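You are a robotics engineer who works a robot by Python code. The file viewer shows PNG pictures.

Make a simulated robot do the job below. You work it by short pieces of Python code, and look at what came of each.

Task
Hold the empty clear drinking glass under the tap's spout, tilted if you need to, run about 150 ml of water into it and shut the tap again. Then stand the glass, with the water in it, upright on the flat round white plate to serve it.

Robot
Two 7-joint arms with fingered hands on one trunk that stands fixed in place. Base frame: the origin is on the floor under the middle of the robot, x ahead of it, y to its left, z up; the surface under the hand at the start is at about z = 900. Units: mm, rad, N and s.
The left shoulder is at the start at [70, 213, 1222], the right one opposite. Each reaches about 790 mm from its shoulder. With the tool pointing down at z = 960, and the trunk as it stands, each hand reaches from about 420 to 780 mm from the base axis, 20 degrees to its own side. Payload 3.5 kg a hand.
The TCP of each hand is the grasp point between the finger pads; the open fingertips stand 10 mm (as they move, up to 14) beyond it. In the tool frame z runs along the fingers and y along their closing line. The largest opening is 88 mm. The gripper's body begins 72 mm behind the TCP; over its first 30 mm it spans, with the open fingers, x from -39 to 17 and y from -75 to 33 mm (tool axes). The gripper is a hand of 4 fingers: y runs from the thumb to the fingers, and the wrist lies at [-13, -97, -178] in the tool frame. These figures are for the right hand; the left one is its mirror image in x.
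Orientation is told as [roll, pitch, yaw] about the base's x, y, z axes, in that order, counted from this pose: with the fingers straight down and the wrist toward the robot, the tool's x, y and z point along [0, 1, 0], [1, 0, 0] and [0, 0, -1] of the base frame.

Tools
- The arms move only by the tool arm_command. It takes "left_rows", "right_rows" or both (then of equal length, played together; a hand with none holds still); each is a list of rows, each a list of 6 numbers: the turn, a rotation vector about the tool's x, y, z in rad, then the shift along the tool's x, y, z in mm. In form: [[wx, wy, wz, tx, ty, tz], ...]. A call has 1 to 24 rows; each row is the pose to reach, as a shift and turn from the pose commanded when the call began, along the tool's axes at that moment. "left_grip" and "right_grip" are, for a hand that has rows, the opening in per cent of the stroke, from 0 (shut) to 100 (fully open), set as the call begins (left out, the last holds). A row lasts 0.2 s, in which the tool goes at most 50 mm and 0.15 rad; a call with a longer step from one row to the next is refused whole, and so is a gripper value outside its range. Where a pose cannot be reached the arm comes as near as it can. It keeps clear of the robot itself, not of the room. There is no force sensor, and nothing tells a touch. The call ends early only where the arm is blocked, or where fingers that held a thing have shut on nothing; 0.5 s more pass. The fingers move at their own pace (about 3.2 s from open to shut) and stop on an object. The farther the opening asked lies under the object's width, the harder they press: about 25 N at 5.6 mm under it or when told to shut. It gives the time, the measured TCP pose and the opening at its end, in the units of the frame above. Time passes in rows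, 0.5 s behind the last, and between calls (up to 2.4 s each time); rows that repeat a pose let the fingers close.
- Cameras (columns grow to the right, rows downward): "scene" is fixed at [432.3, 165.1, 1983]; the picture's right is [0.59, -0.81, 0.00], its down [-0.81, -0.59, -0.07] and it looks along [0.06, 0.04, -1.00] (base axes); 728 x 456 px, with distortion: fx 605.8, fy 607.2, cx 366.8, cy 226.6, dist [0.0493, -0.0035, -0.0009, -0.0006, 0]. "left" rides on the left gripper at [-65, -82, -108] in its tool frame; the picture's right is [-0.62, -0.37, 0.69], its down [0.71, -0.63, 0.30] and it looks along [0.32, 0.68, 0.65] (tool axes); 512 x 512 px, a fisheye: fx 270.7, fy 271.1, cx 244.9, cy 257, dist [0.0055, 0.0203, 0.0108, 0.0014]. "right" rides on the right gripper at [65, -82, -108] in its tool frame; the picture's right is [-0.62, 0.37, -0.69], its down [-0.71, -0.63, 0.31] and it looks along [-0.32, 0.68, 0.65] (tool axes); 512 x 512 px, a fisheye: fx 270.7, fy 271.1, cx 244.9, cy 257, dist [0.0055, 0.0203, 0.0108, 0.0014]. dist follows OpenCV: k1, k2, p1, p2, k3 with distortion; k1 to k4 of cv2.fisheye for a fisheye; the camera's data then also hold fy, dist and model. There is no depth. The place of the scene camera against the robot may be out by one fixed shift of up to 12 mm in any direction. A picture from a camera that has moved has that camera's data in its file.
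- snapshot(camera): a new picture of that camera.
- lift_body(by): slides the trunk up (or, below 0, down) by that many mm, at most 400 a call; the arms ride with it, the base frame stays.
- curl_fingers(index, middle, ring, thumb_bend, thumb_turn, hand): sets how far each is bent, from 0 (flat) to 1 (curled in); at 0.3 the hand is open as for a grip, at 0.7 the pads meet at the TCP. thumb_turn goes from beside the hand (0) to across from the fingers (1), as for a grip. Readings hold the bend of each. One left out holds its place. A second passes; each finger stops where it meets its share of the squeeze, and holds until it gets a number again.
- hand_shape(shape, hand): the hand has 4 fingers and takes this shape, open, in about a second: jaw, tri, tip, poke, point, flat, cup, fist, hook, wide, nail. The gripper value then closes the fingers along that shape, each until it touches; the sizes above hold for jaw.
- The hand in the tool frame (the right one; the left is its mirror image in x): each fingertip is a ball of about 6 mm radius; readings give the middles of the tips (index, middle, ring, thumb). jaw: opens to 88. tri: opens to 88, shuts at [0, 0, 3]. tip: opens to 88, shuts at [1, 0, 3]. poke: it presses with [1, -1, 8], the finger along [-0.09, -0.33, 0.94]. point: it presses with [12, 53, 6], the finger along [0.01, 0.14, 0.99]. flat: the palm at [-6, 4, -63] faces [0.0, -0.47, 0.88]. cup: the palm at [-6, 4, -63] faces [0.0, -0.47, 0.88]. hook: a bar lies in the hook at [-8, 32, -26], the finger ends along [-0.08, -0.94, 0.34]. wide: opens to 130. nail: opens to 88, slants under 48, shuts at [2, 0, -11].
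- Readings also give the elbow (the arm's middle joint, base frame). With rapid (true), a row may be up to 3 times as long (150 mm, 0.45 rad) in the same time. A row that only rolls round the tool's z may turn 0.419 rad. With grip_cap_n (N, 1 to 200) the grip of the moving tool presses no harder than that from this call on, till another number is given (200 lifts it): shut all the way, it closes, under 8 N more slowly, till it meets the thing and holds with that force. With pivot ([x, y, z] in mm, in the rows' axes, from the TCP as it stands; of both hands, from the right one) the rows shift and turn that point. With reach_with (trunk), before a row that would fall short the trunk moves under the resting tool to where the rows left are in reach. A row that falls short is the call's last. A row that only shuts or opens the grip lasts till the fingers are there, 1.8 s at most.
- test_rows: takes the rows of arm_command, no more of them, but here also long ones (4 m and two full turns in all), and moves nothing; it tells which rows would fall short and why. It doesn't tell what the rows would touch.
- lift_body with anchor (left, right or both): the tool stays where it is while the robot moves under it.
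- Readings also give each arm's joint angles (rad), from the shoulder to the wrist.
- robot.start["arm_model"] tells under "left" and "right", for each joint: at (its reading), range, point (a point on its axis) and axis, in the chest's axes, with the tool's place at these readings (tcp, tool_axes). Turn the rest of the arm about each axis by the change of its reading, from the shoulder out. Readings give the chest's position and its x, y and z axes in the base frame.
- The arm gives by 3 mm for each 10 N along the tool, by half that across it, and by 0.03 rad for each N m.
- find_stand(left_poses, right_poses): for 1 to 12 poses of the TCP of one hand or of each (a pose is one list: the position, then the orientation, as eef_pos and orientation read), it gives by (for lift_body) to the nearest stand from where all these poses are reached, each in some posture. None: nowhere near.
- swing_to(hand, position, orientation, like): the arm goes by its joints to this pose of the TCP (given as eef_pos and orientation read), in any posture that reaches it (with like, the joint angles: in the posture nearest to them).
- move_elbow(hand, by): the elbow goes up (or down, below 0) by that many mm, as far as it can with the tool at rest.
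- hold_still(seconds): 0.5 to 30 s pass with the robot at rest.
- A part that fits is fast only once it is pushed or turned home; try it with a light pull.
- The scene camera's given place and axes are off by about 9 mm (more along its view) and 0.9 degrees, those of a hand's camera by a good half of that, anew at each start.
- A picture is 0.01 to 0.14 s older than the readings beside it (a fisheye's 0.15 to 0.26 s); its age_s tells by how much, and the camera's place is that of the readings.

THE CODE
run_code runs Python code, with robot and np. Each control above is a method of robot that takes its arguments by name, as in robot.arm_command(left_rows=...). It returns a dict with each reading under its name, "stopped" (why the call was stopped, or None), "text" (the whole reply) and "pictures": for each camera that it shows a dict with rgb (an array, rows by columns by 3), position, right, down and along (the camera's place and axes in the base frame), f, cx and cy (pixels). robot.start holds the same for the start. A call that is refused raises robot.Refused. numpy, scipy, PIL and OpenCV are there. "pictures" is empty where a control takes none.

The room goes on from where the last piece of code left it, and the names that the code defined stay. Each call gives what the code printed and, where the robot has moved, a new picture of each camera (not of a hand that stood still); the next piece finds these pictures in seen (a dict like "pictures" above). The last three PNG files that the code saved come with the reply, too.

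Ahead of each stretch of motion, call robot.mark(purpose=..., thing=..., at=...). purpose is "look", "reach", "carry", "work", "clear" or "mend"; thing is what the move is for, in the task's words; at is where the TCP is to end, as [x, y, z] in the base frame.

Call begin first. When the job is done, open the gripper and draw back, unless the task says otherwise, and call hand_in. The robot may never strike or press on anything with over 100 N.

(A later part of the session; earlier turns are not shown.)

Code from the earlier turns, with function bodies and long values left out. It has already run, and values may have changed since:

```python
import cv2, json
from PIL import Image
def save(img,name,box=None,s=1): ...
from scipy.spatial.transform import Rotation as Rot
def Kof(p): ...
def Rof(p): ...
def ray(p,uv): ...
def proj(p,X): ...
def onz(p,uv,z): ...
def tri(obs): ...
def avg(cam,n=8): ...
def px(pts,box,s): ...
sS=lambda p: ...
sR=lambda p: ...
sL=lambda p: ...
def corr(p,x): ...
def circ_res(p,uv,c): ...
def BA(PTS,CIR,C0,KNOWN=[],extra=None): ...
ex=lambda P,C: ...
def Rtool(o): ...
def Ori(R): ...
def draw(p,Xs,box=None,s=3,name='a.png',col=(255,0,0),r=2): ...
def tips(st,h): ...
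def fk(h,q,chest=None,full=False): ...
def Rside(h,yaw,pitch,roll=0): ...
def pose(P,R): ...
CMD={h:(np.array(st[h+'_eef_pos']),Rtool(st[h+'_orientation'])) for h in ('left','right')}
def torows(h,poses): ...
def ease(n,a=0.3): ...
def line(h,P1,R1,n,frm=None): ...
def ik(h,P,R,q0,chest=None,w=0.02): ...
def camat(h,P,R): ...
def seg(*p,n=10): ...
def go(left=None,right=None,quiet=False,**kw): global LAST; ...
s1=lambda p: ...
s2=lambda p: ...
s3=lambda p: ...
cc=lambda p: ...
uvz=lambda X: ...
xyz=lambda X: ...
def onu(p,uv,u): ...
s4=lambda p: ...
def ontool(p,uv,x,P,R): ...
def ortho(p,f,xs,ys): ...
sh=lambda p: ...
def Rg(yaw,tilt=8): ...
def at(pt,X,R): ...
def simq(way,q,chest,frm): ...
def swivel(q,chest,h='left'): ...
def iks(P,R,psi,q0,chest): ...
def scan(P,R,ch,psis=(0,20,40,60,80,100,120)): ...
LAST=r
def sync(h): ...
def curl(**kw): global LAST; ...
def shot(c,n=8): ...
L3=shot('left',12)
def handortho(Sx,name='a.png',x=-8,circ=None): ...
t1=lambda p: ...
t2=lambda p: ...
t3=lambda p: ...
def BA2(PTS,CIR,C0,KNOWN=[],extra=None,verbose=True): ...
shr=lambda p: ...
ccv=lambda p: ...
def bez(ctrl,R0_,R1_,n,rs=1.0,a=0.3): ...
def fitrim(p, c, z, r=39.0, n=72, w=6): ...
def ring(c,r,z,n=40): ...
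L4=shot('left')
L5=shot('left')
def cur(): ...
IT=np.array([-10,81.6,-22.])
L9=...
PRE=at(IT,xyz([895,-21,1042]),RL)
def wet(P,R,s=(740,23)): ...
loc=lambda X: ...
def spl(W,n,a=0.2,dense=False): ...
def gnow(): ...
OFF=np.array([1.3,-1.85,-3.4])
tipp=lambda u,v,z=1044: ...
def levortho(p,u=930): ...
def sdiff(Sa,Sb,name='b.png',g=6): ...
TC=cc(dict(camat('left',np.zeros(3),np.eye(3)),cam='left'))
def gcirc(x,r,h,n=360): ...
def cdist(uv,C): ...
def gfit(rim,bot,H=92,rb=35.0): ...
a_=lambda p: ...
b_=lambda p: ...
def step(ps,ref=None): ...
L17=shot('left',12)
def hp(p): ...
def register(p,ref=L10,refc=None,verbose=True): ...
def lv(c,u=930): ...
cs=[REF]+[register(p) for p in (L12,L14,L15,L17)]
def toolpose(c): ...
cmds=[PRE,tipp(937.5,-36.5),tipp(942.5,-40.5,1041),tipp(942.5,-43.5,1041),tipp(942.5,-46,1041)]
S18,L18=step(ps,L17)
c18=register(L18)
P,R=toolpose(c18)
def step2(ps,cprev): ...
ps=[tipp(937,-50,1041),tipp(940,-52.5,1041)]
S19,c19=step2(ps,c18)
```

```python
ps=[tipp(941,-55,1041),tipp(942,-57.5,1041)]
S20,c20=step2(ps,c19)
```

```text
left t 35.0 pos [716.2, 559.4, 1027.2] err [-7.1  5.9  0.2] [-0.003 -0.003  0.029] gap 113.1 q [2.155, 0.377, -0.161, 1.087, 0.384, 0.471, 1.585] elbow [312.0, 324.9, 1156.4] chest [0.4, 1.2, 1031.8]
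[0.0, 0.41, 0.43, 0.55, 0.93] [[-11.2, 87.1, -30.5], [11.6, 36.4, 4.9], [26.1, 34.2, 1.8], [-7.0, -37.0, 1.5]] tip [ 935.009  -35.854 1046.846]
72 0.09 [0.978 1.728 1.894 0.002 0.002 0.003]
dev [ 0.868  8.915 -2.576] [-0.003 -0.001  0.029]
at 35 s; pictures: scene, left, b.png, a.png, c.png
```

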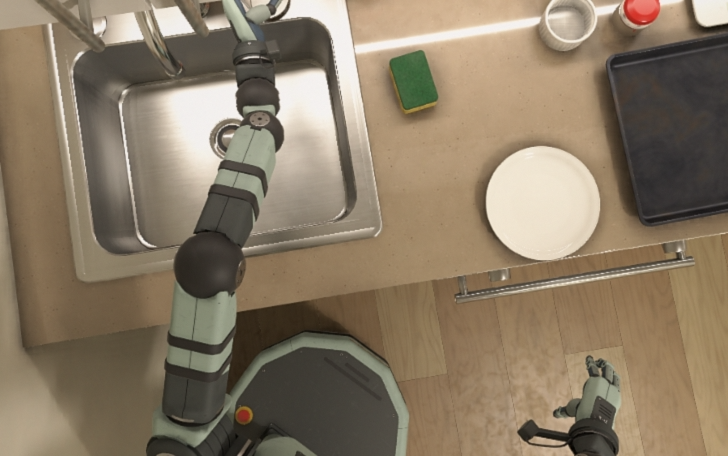

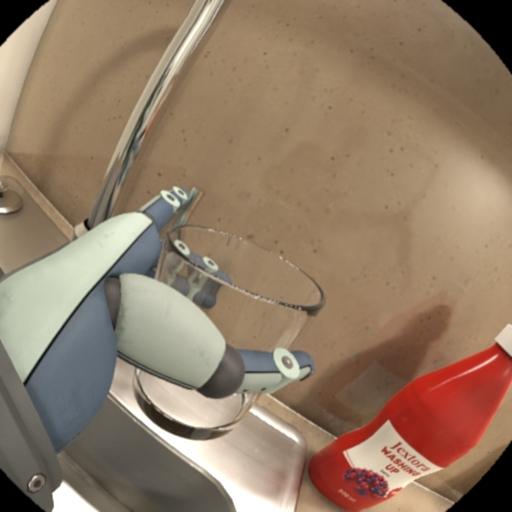

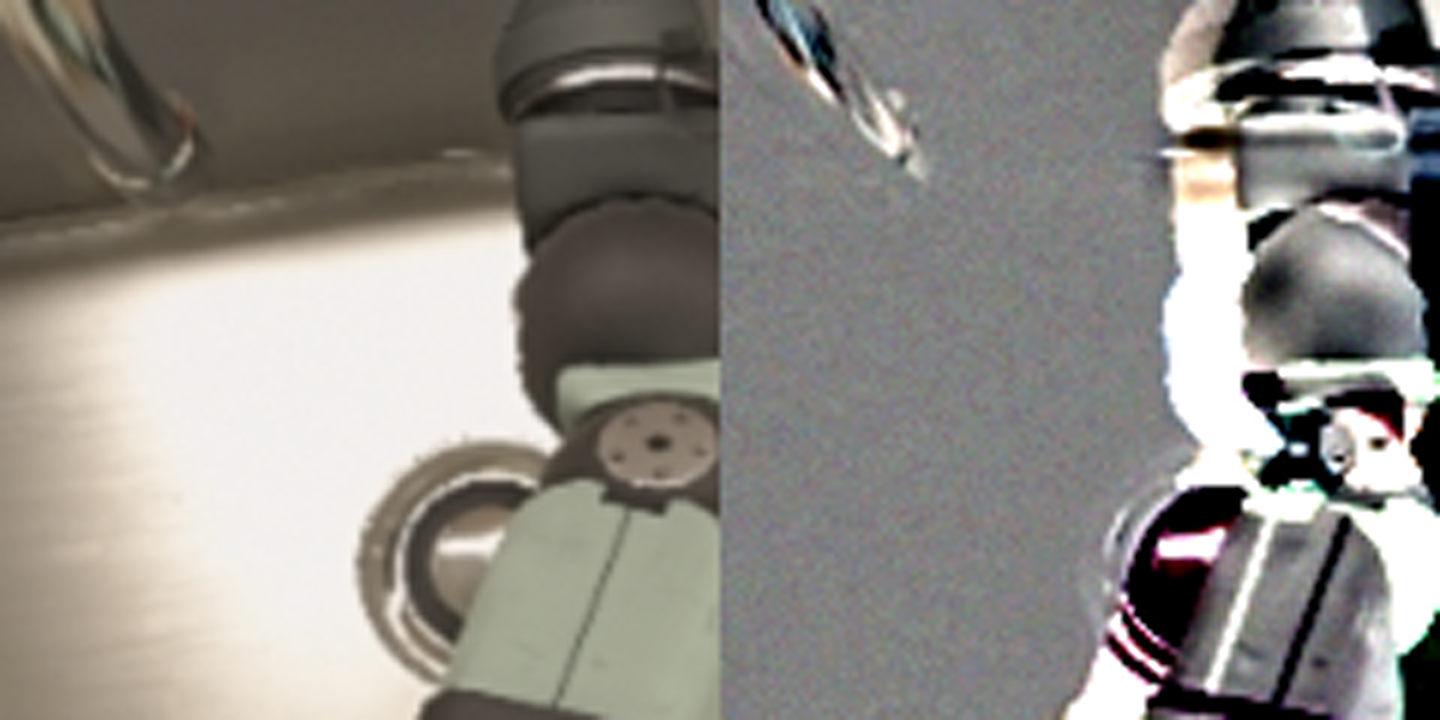

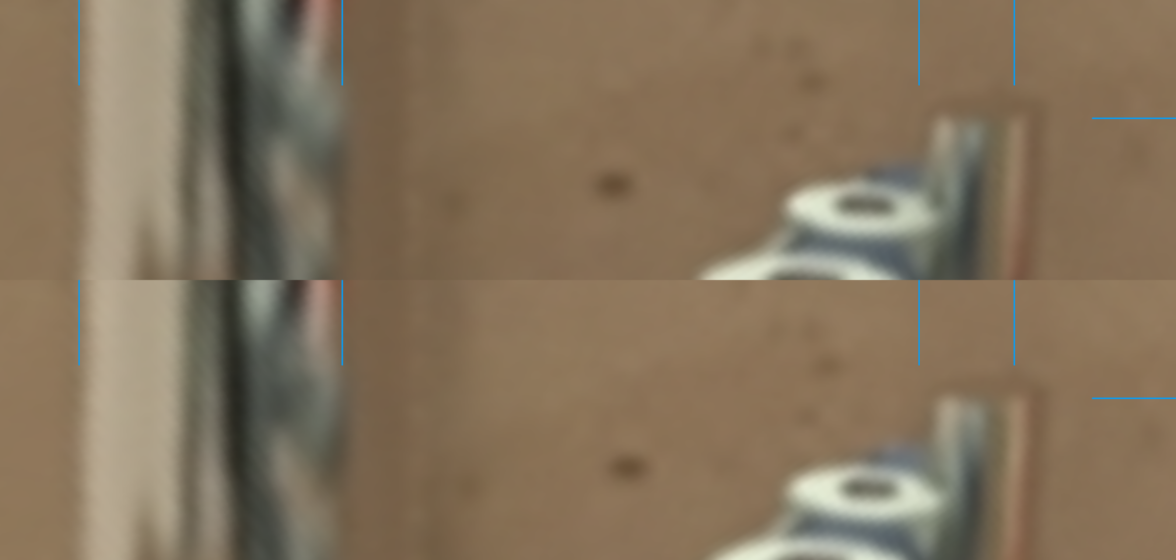

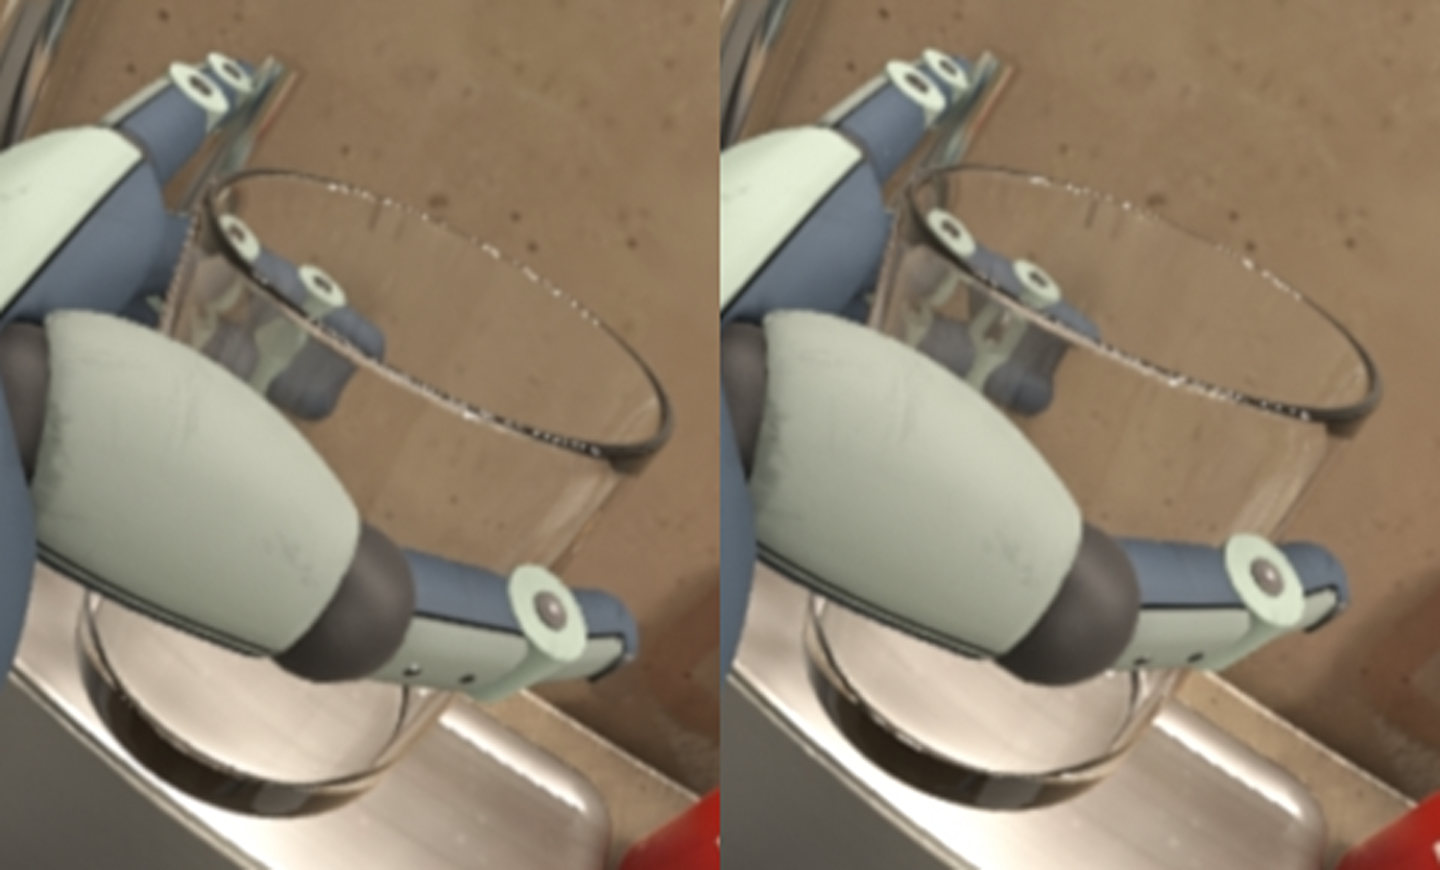

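```python
ps=[tipp(938.5,-57,1041),tipp(935,-56.5,1041),tipp(932,-56,1041)]
robot.mark(purpose='work',thing="tap's lever",at=[float(v) for v in ps[-1][0]])
S21,c21=step2(ps,c20)
```

```text
left t 36.0 pos [710.5, 554.7, 1024.9] err [-4.7  7.2 -2.1] [-0.006 -0.001  0.014] gap 113.0 q [2.194, 0.375, -0.171, 1.157, 0.374, 0.506, 1.585] elbow [308.2, 327.1, 1169.6] chest [2.6, 2.8, 1031.2]
[0.0, 0.41, 0.43, 0.55, 0.93] [[-10.5, 86.6, -29.5], [11.6, 36.4, 4.9], [26.1, 34.2, 1.8], [-7.0, -37.0, 1.5]] tip [ 929.365  -36.524 1043.528]
73 0.09 [ 2.715  1.384  4.245  0.003 -0.002  0.001]
dev [ 5.826  6.041 -3.844] [-0.003  0.003  0.019]
at 36 s; pictures: scene, left, b.png, a.png, c.png
```

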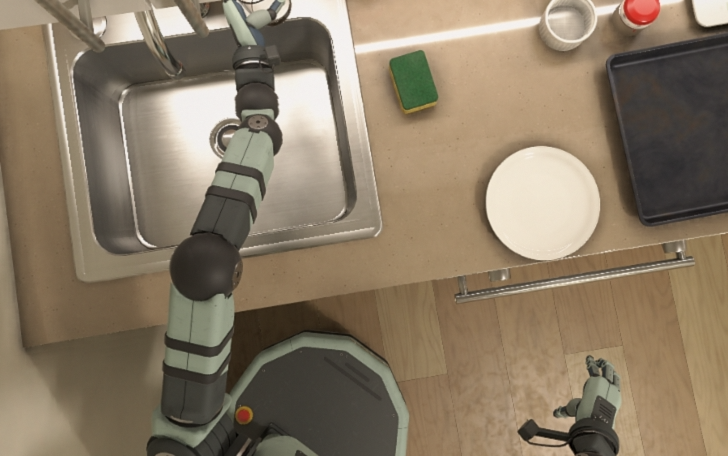

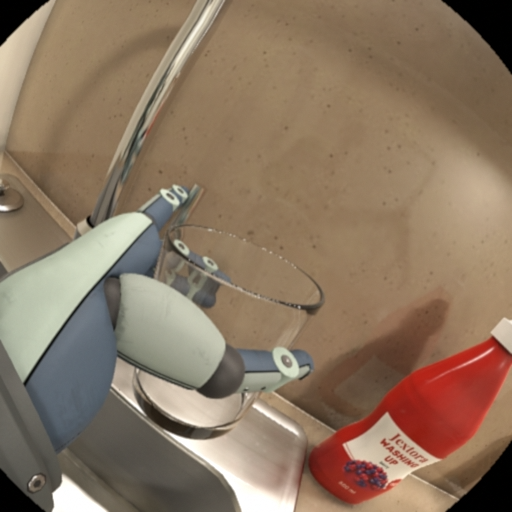

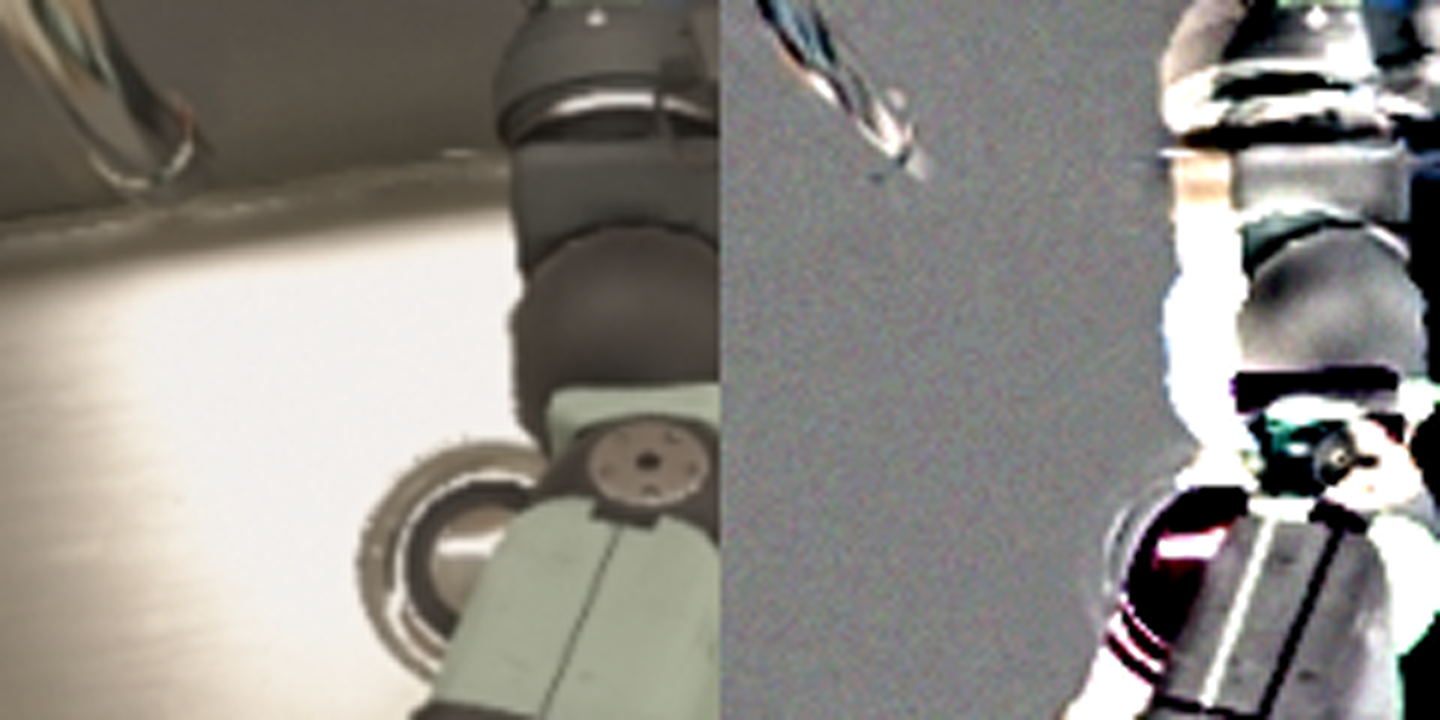

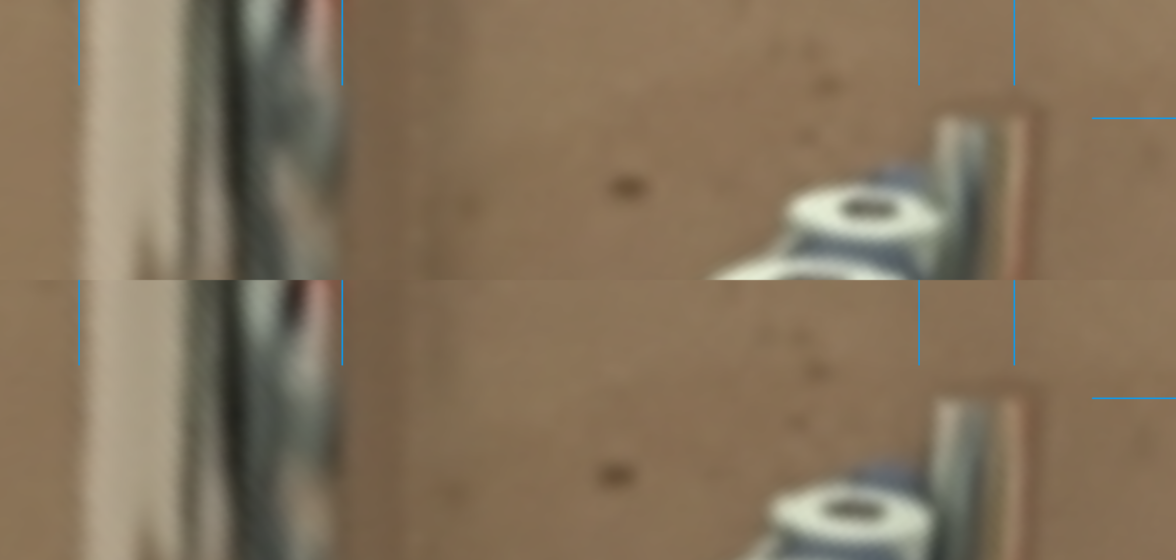

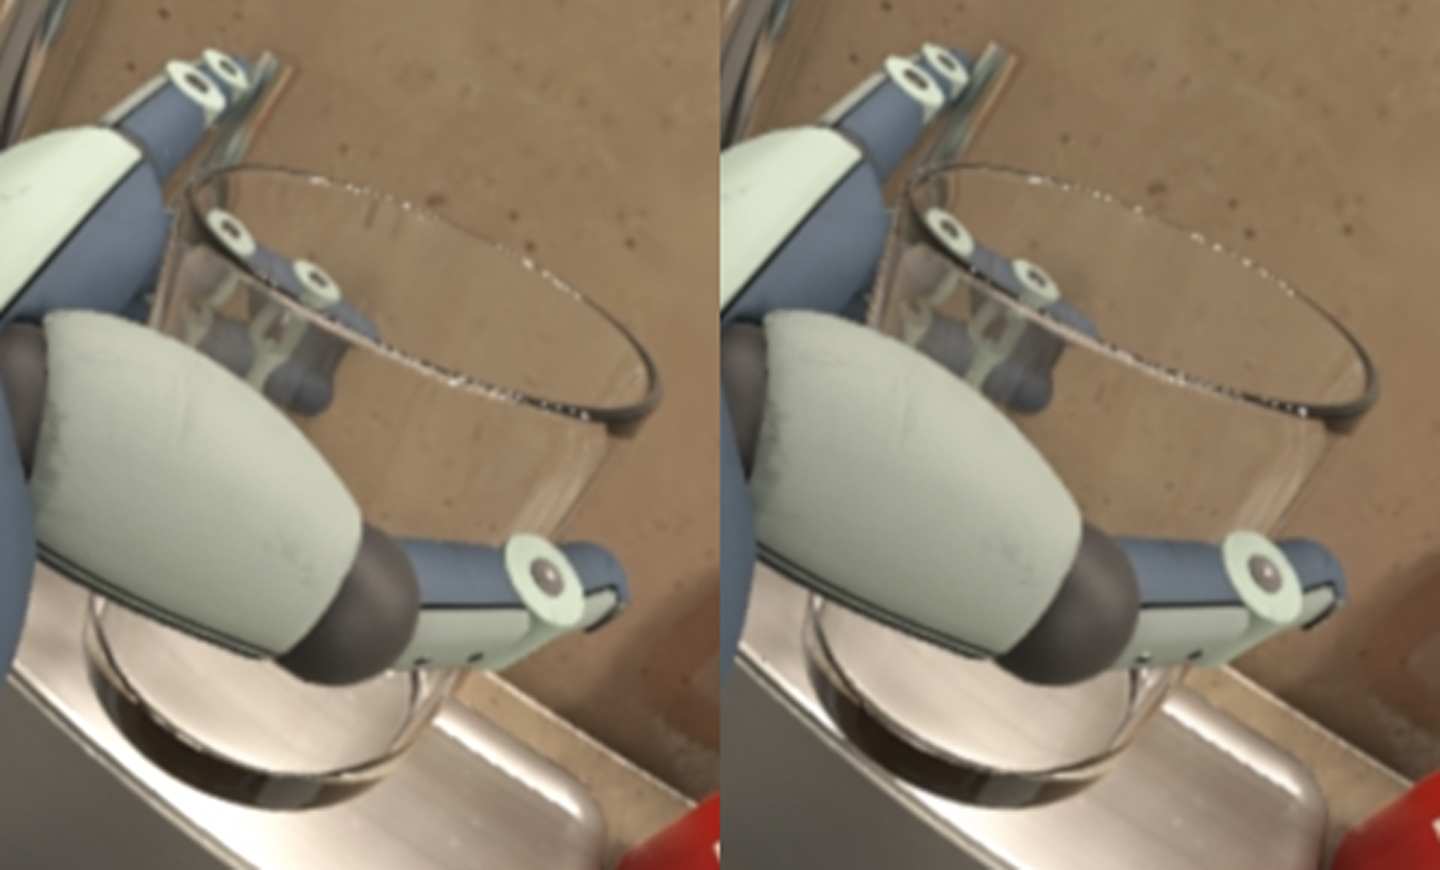

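```python
ps=[tipp(937,-56,1042),tipp(943,-58,1043),tipp(947,-61,1043.5),tipp(948,-65,1043.5)]
robot.mark(purpose='work',thing="tap's lever",at=[float(v) for v in ps[-1][0]])
S22,c22=step2(ps,c21)
```

```text
left t 37.3 pos [723.0, 559.3, 1029.5] err [-9.8  6.7  0. ] [-0.009 -0.008  0.048] gap 121.6 q [2.115, 0.368, -0.131, 1.016, 0.419, 0.435, 1.587] elbow [317.1, 323.4, 1149.8] chest [-0.8, 0.5, 1032.5]
[0.0, 0.42, 0.44, 0.45, 0.94] [[-8.0, 91.2, -35.2], [12.2, 36.5, 5.0], [26.7, 34.9, 1.8], [-6.1, -39.9, 2.2]] tip [ 936.829  -33.512 1046.102]
72 0.1 [ 2.391  1.862  0.168  0.004 -0.002  0.004]
dev [-0.908  9.734 -2.411] [-0.006 -0.001  0.05 ]
at 37 s; pictures: scene, left, b.png, a.png, c.png
```

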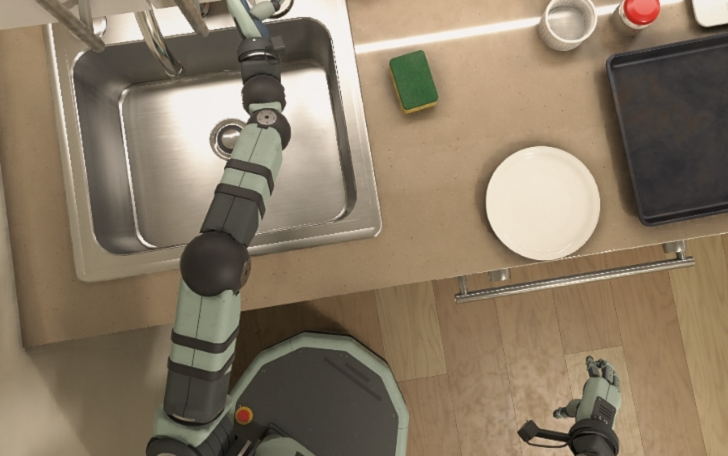

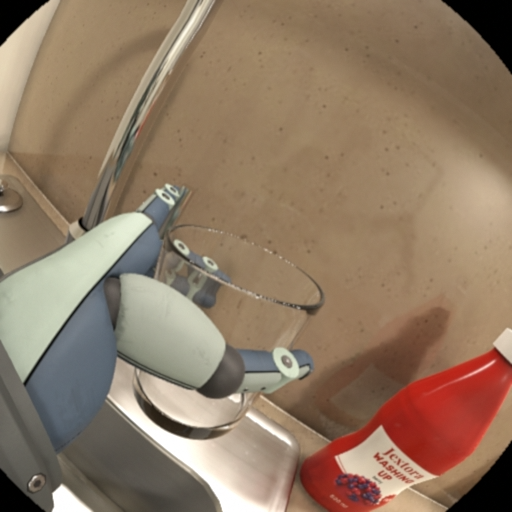

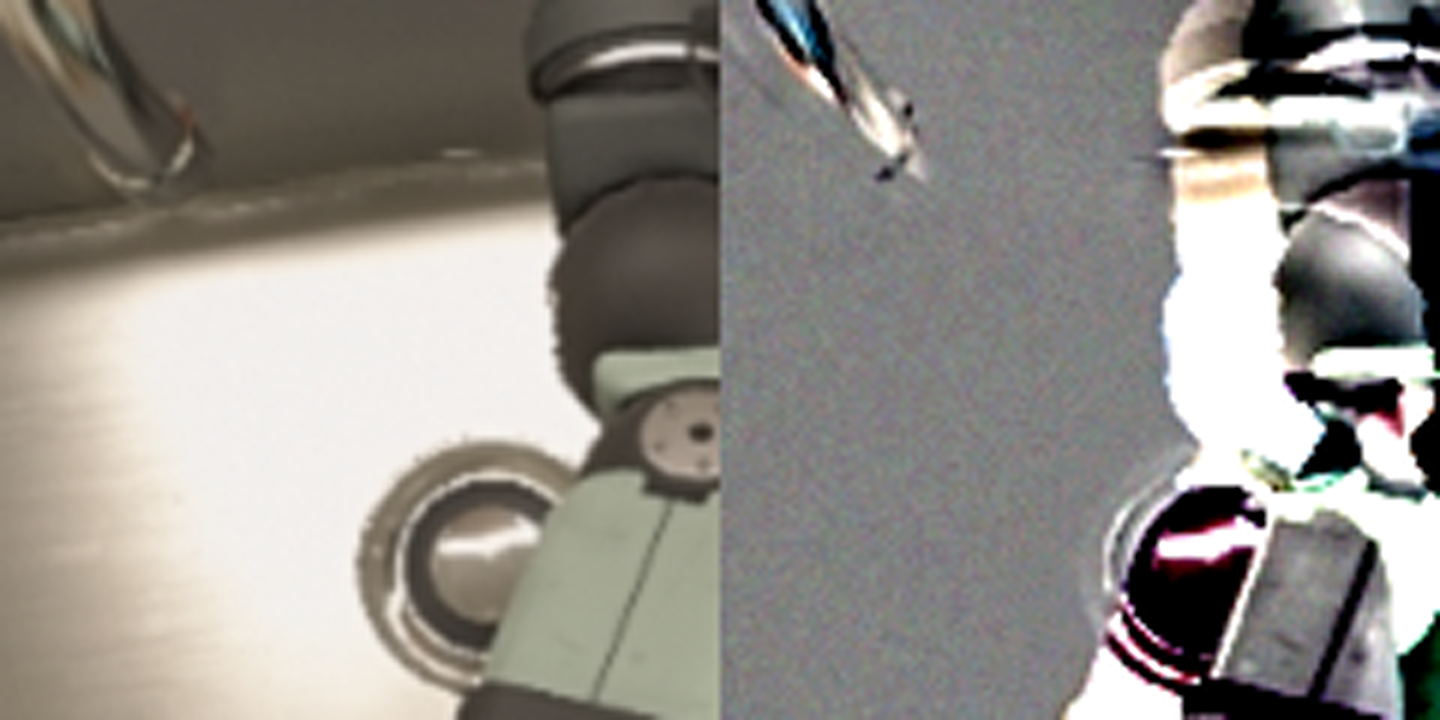

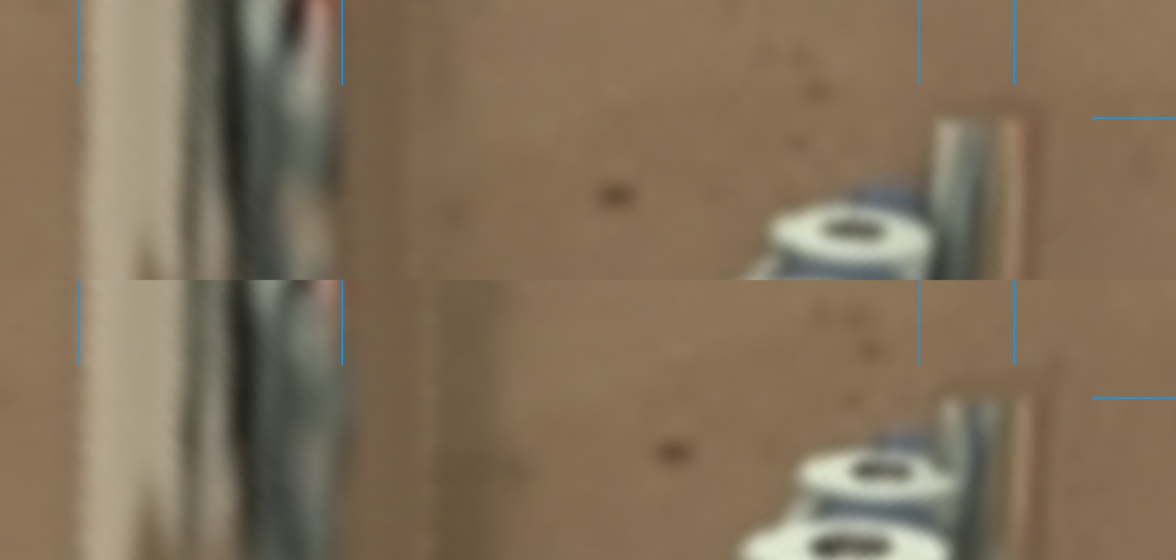

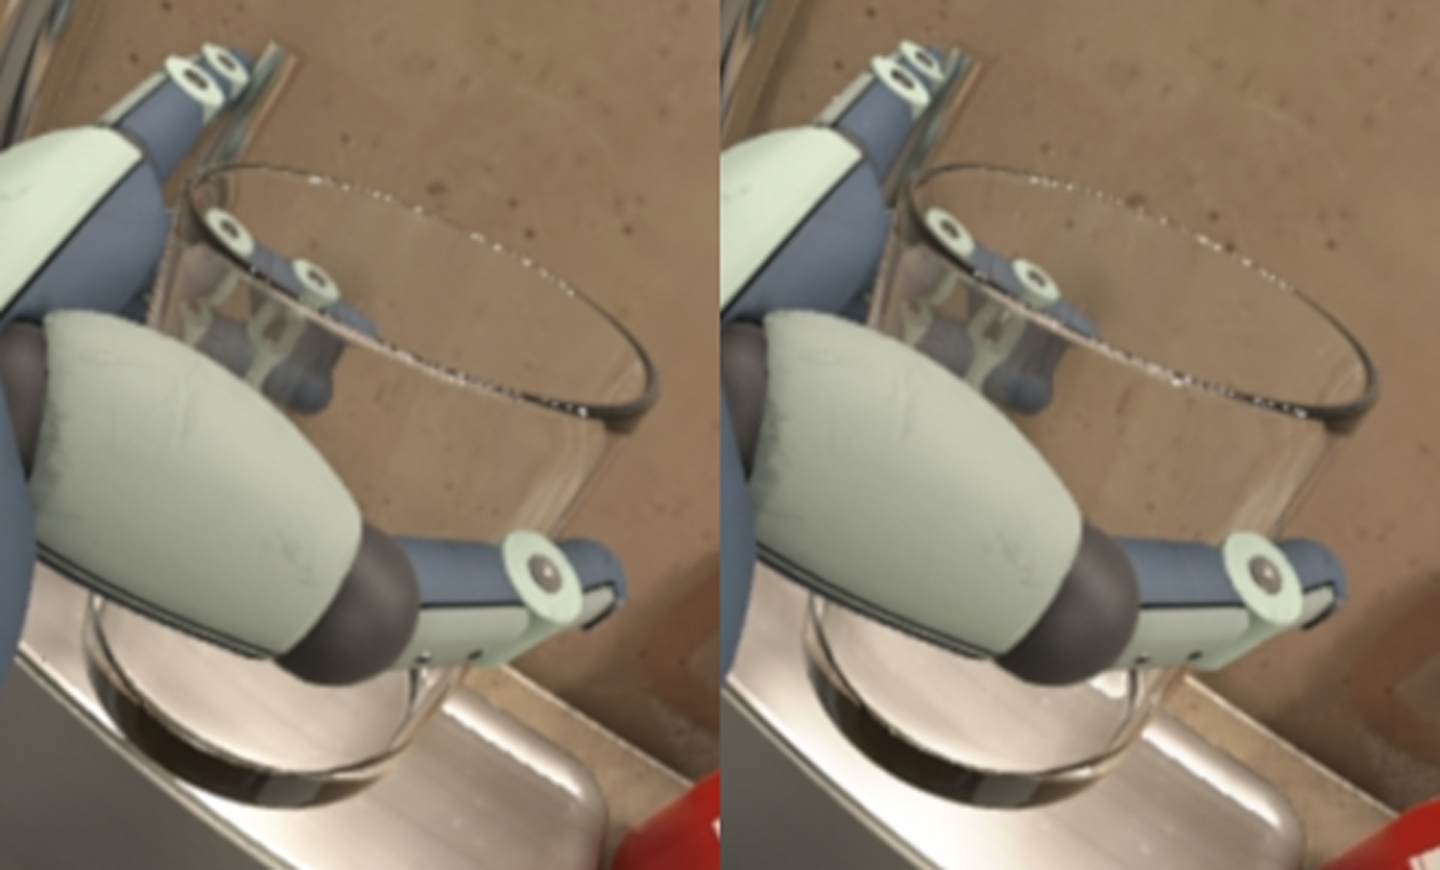

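```python
def tipy(u,v,z,yaw): return at(IT,xyz(np.array([u,v,z])-OFF),Rg(yaw))
ps=[tipy(942,-53,1043,3.5),tipy(932,-34,1043,3.5),tipy(918,-31,1043,4.5),tipy(908,-42,1043,6.5),tipy(910,-60,1044,8.5),tipy(924,-68,1045,10),tipy(941,-63,1046,10.5),tipy(952,-58,1046,10.5),tipy(955,-55,1046,10.5)]
t=robot.test_rows(left_rows=torows('left',ps))['text']; print(t)
q=np.array(LAST['left_joint angles']); print(iks(*ps[-1],5,q,np.array(LAST['chest position'])))
if 'every row' in t:
    robot.mark(purpose='reach',thing="tap's lever",at=[float(v) for v in ps[-1][0]])
    S23,c23=step2(ps,c22)
```

```text
every row is in reach
left fingertips at the last pose, as now bent (base frame): [[691.0, 650.0, 1048.0], [738.0, 604.0, 1020.0], [734.0, 602.0, 1006.0], [751.0, 528.0, 1034.0]]
(array([1.993, 0.437, 0.152, 0.753, 0.53 , 0.391, 1.345]), np.float64(1.0962276031250528e-06))
left t 40.0 pos [740.9, 567.4, 1030.4] err [ 0.8 -0.8 -1.6] [-0.003 -0.001 -0.007] gap 111.7 q [2.014, 0.358, -0.08, 0.815, 0.499, 0.326, 1.571] elbow [329.8, 317.4, 1126.3] chest [3.4, -0.4, 1032.2]
[0.01, 0.43, 0.45, 0.42, 0.94] [[-8.5, 81.3, -21.5], [11.8, 33.8, 4.9], [24.3, 32.4, 1.9], [-4.8, -43.7, 2.2]] tip [ 954.4    -54.845 1046.003]
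70 0.12 [ 5.111  3.371  2.563  0.003 -0.002 -0.   ]
dev [ 3.453 -6.245 -3.593] [ 0.001 -0.    -0.004]
at 40 s; pictures: scene, left, b.png, a.png, c.png
```

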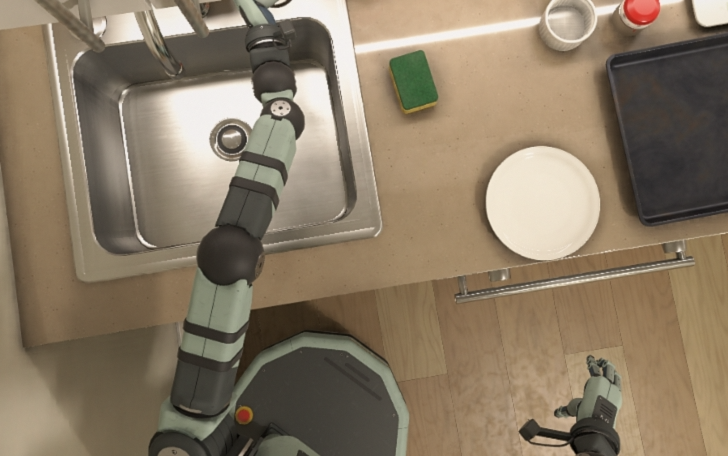

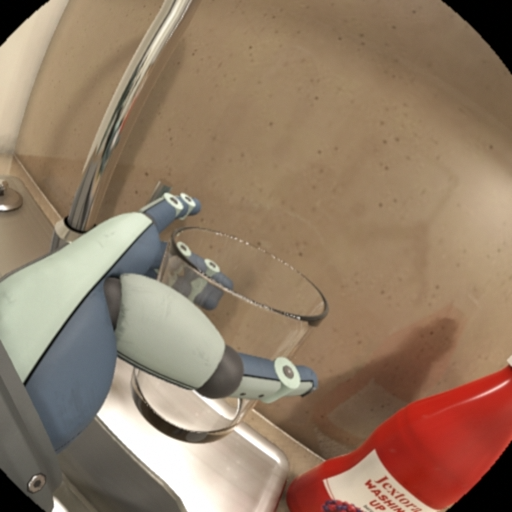

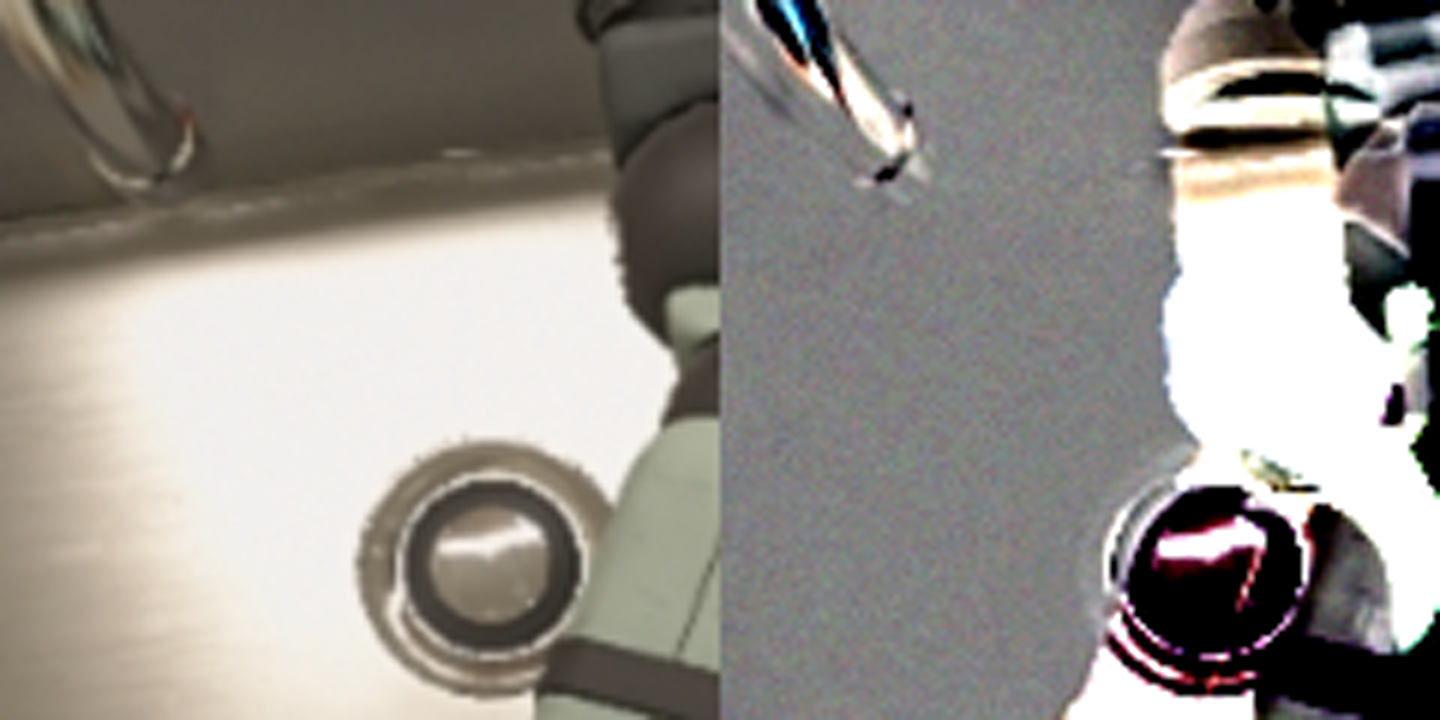

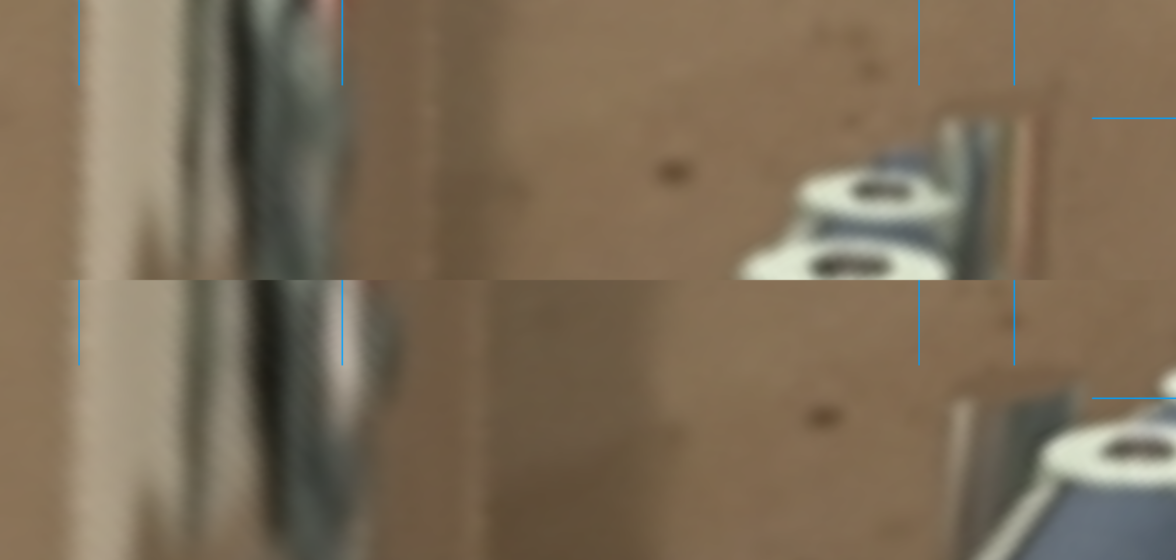

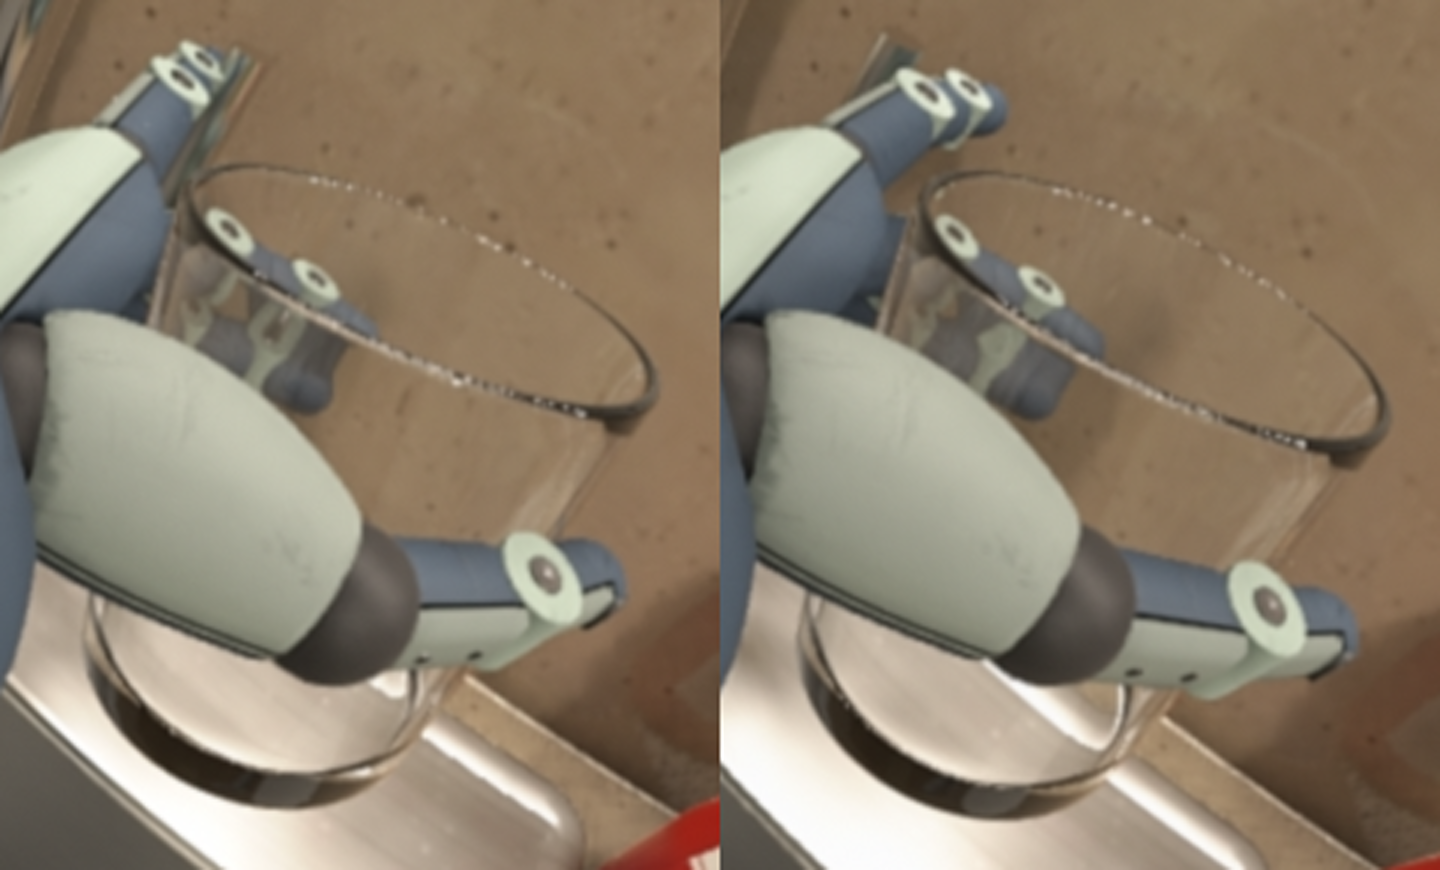

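```python
ps=[tipy(954.5,-49,1046,10.5),tipy(954,-42,1046,10.5),tipy(952,-37,1046,10.5),tipy(948.5,-36,1046,10.5),tipy(945,-36,1046,10.5)]
robot.mark(purpose='work',thing="tap's lever",at=[float(v) for v in ps[-1][0]])
S24,c24=step2(ps,c23)
```

```text
left t 41.5 pos [728.2, 565.8, 1030.6] err [ 8.7 -8.6 -1.4] [ 0.001  0.006 -0.028] gap 102.1 q [2.108, 0.377, -0.105, 0.976, 0.471, 0.407, 1.569] elbow [317.5, 325.9, 1150.4] chest [7.5, -1.8, 1033.5]
[0.09, 0.43, 0.45, 0.43, 0.94] [[-8.9, 72.7, -14.5], [11.9, 35.4, 4.9], [24.3, 32.4, 1.9], [-5.7, -42.8, 2.0]] tip [ 946.438  -58.7   1045.682]
73 0.1 [ 3.817  1.816  1.219  0.003 -0.001 -0.   ]
dev [  2.596 -16.219  -2.792] [ 0.007  0.002 -0.026]
at 44 s; pictures: scene, left, b.png, a.png, c.png
```

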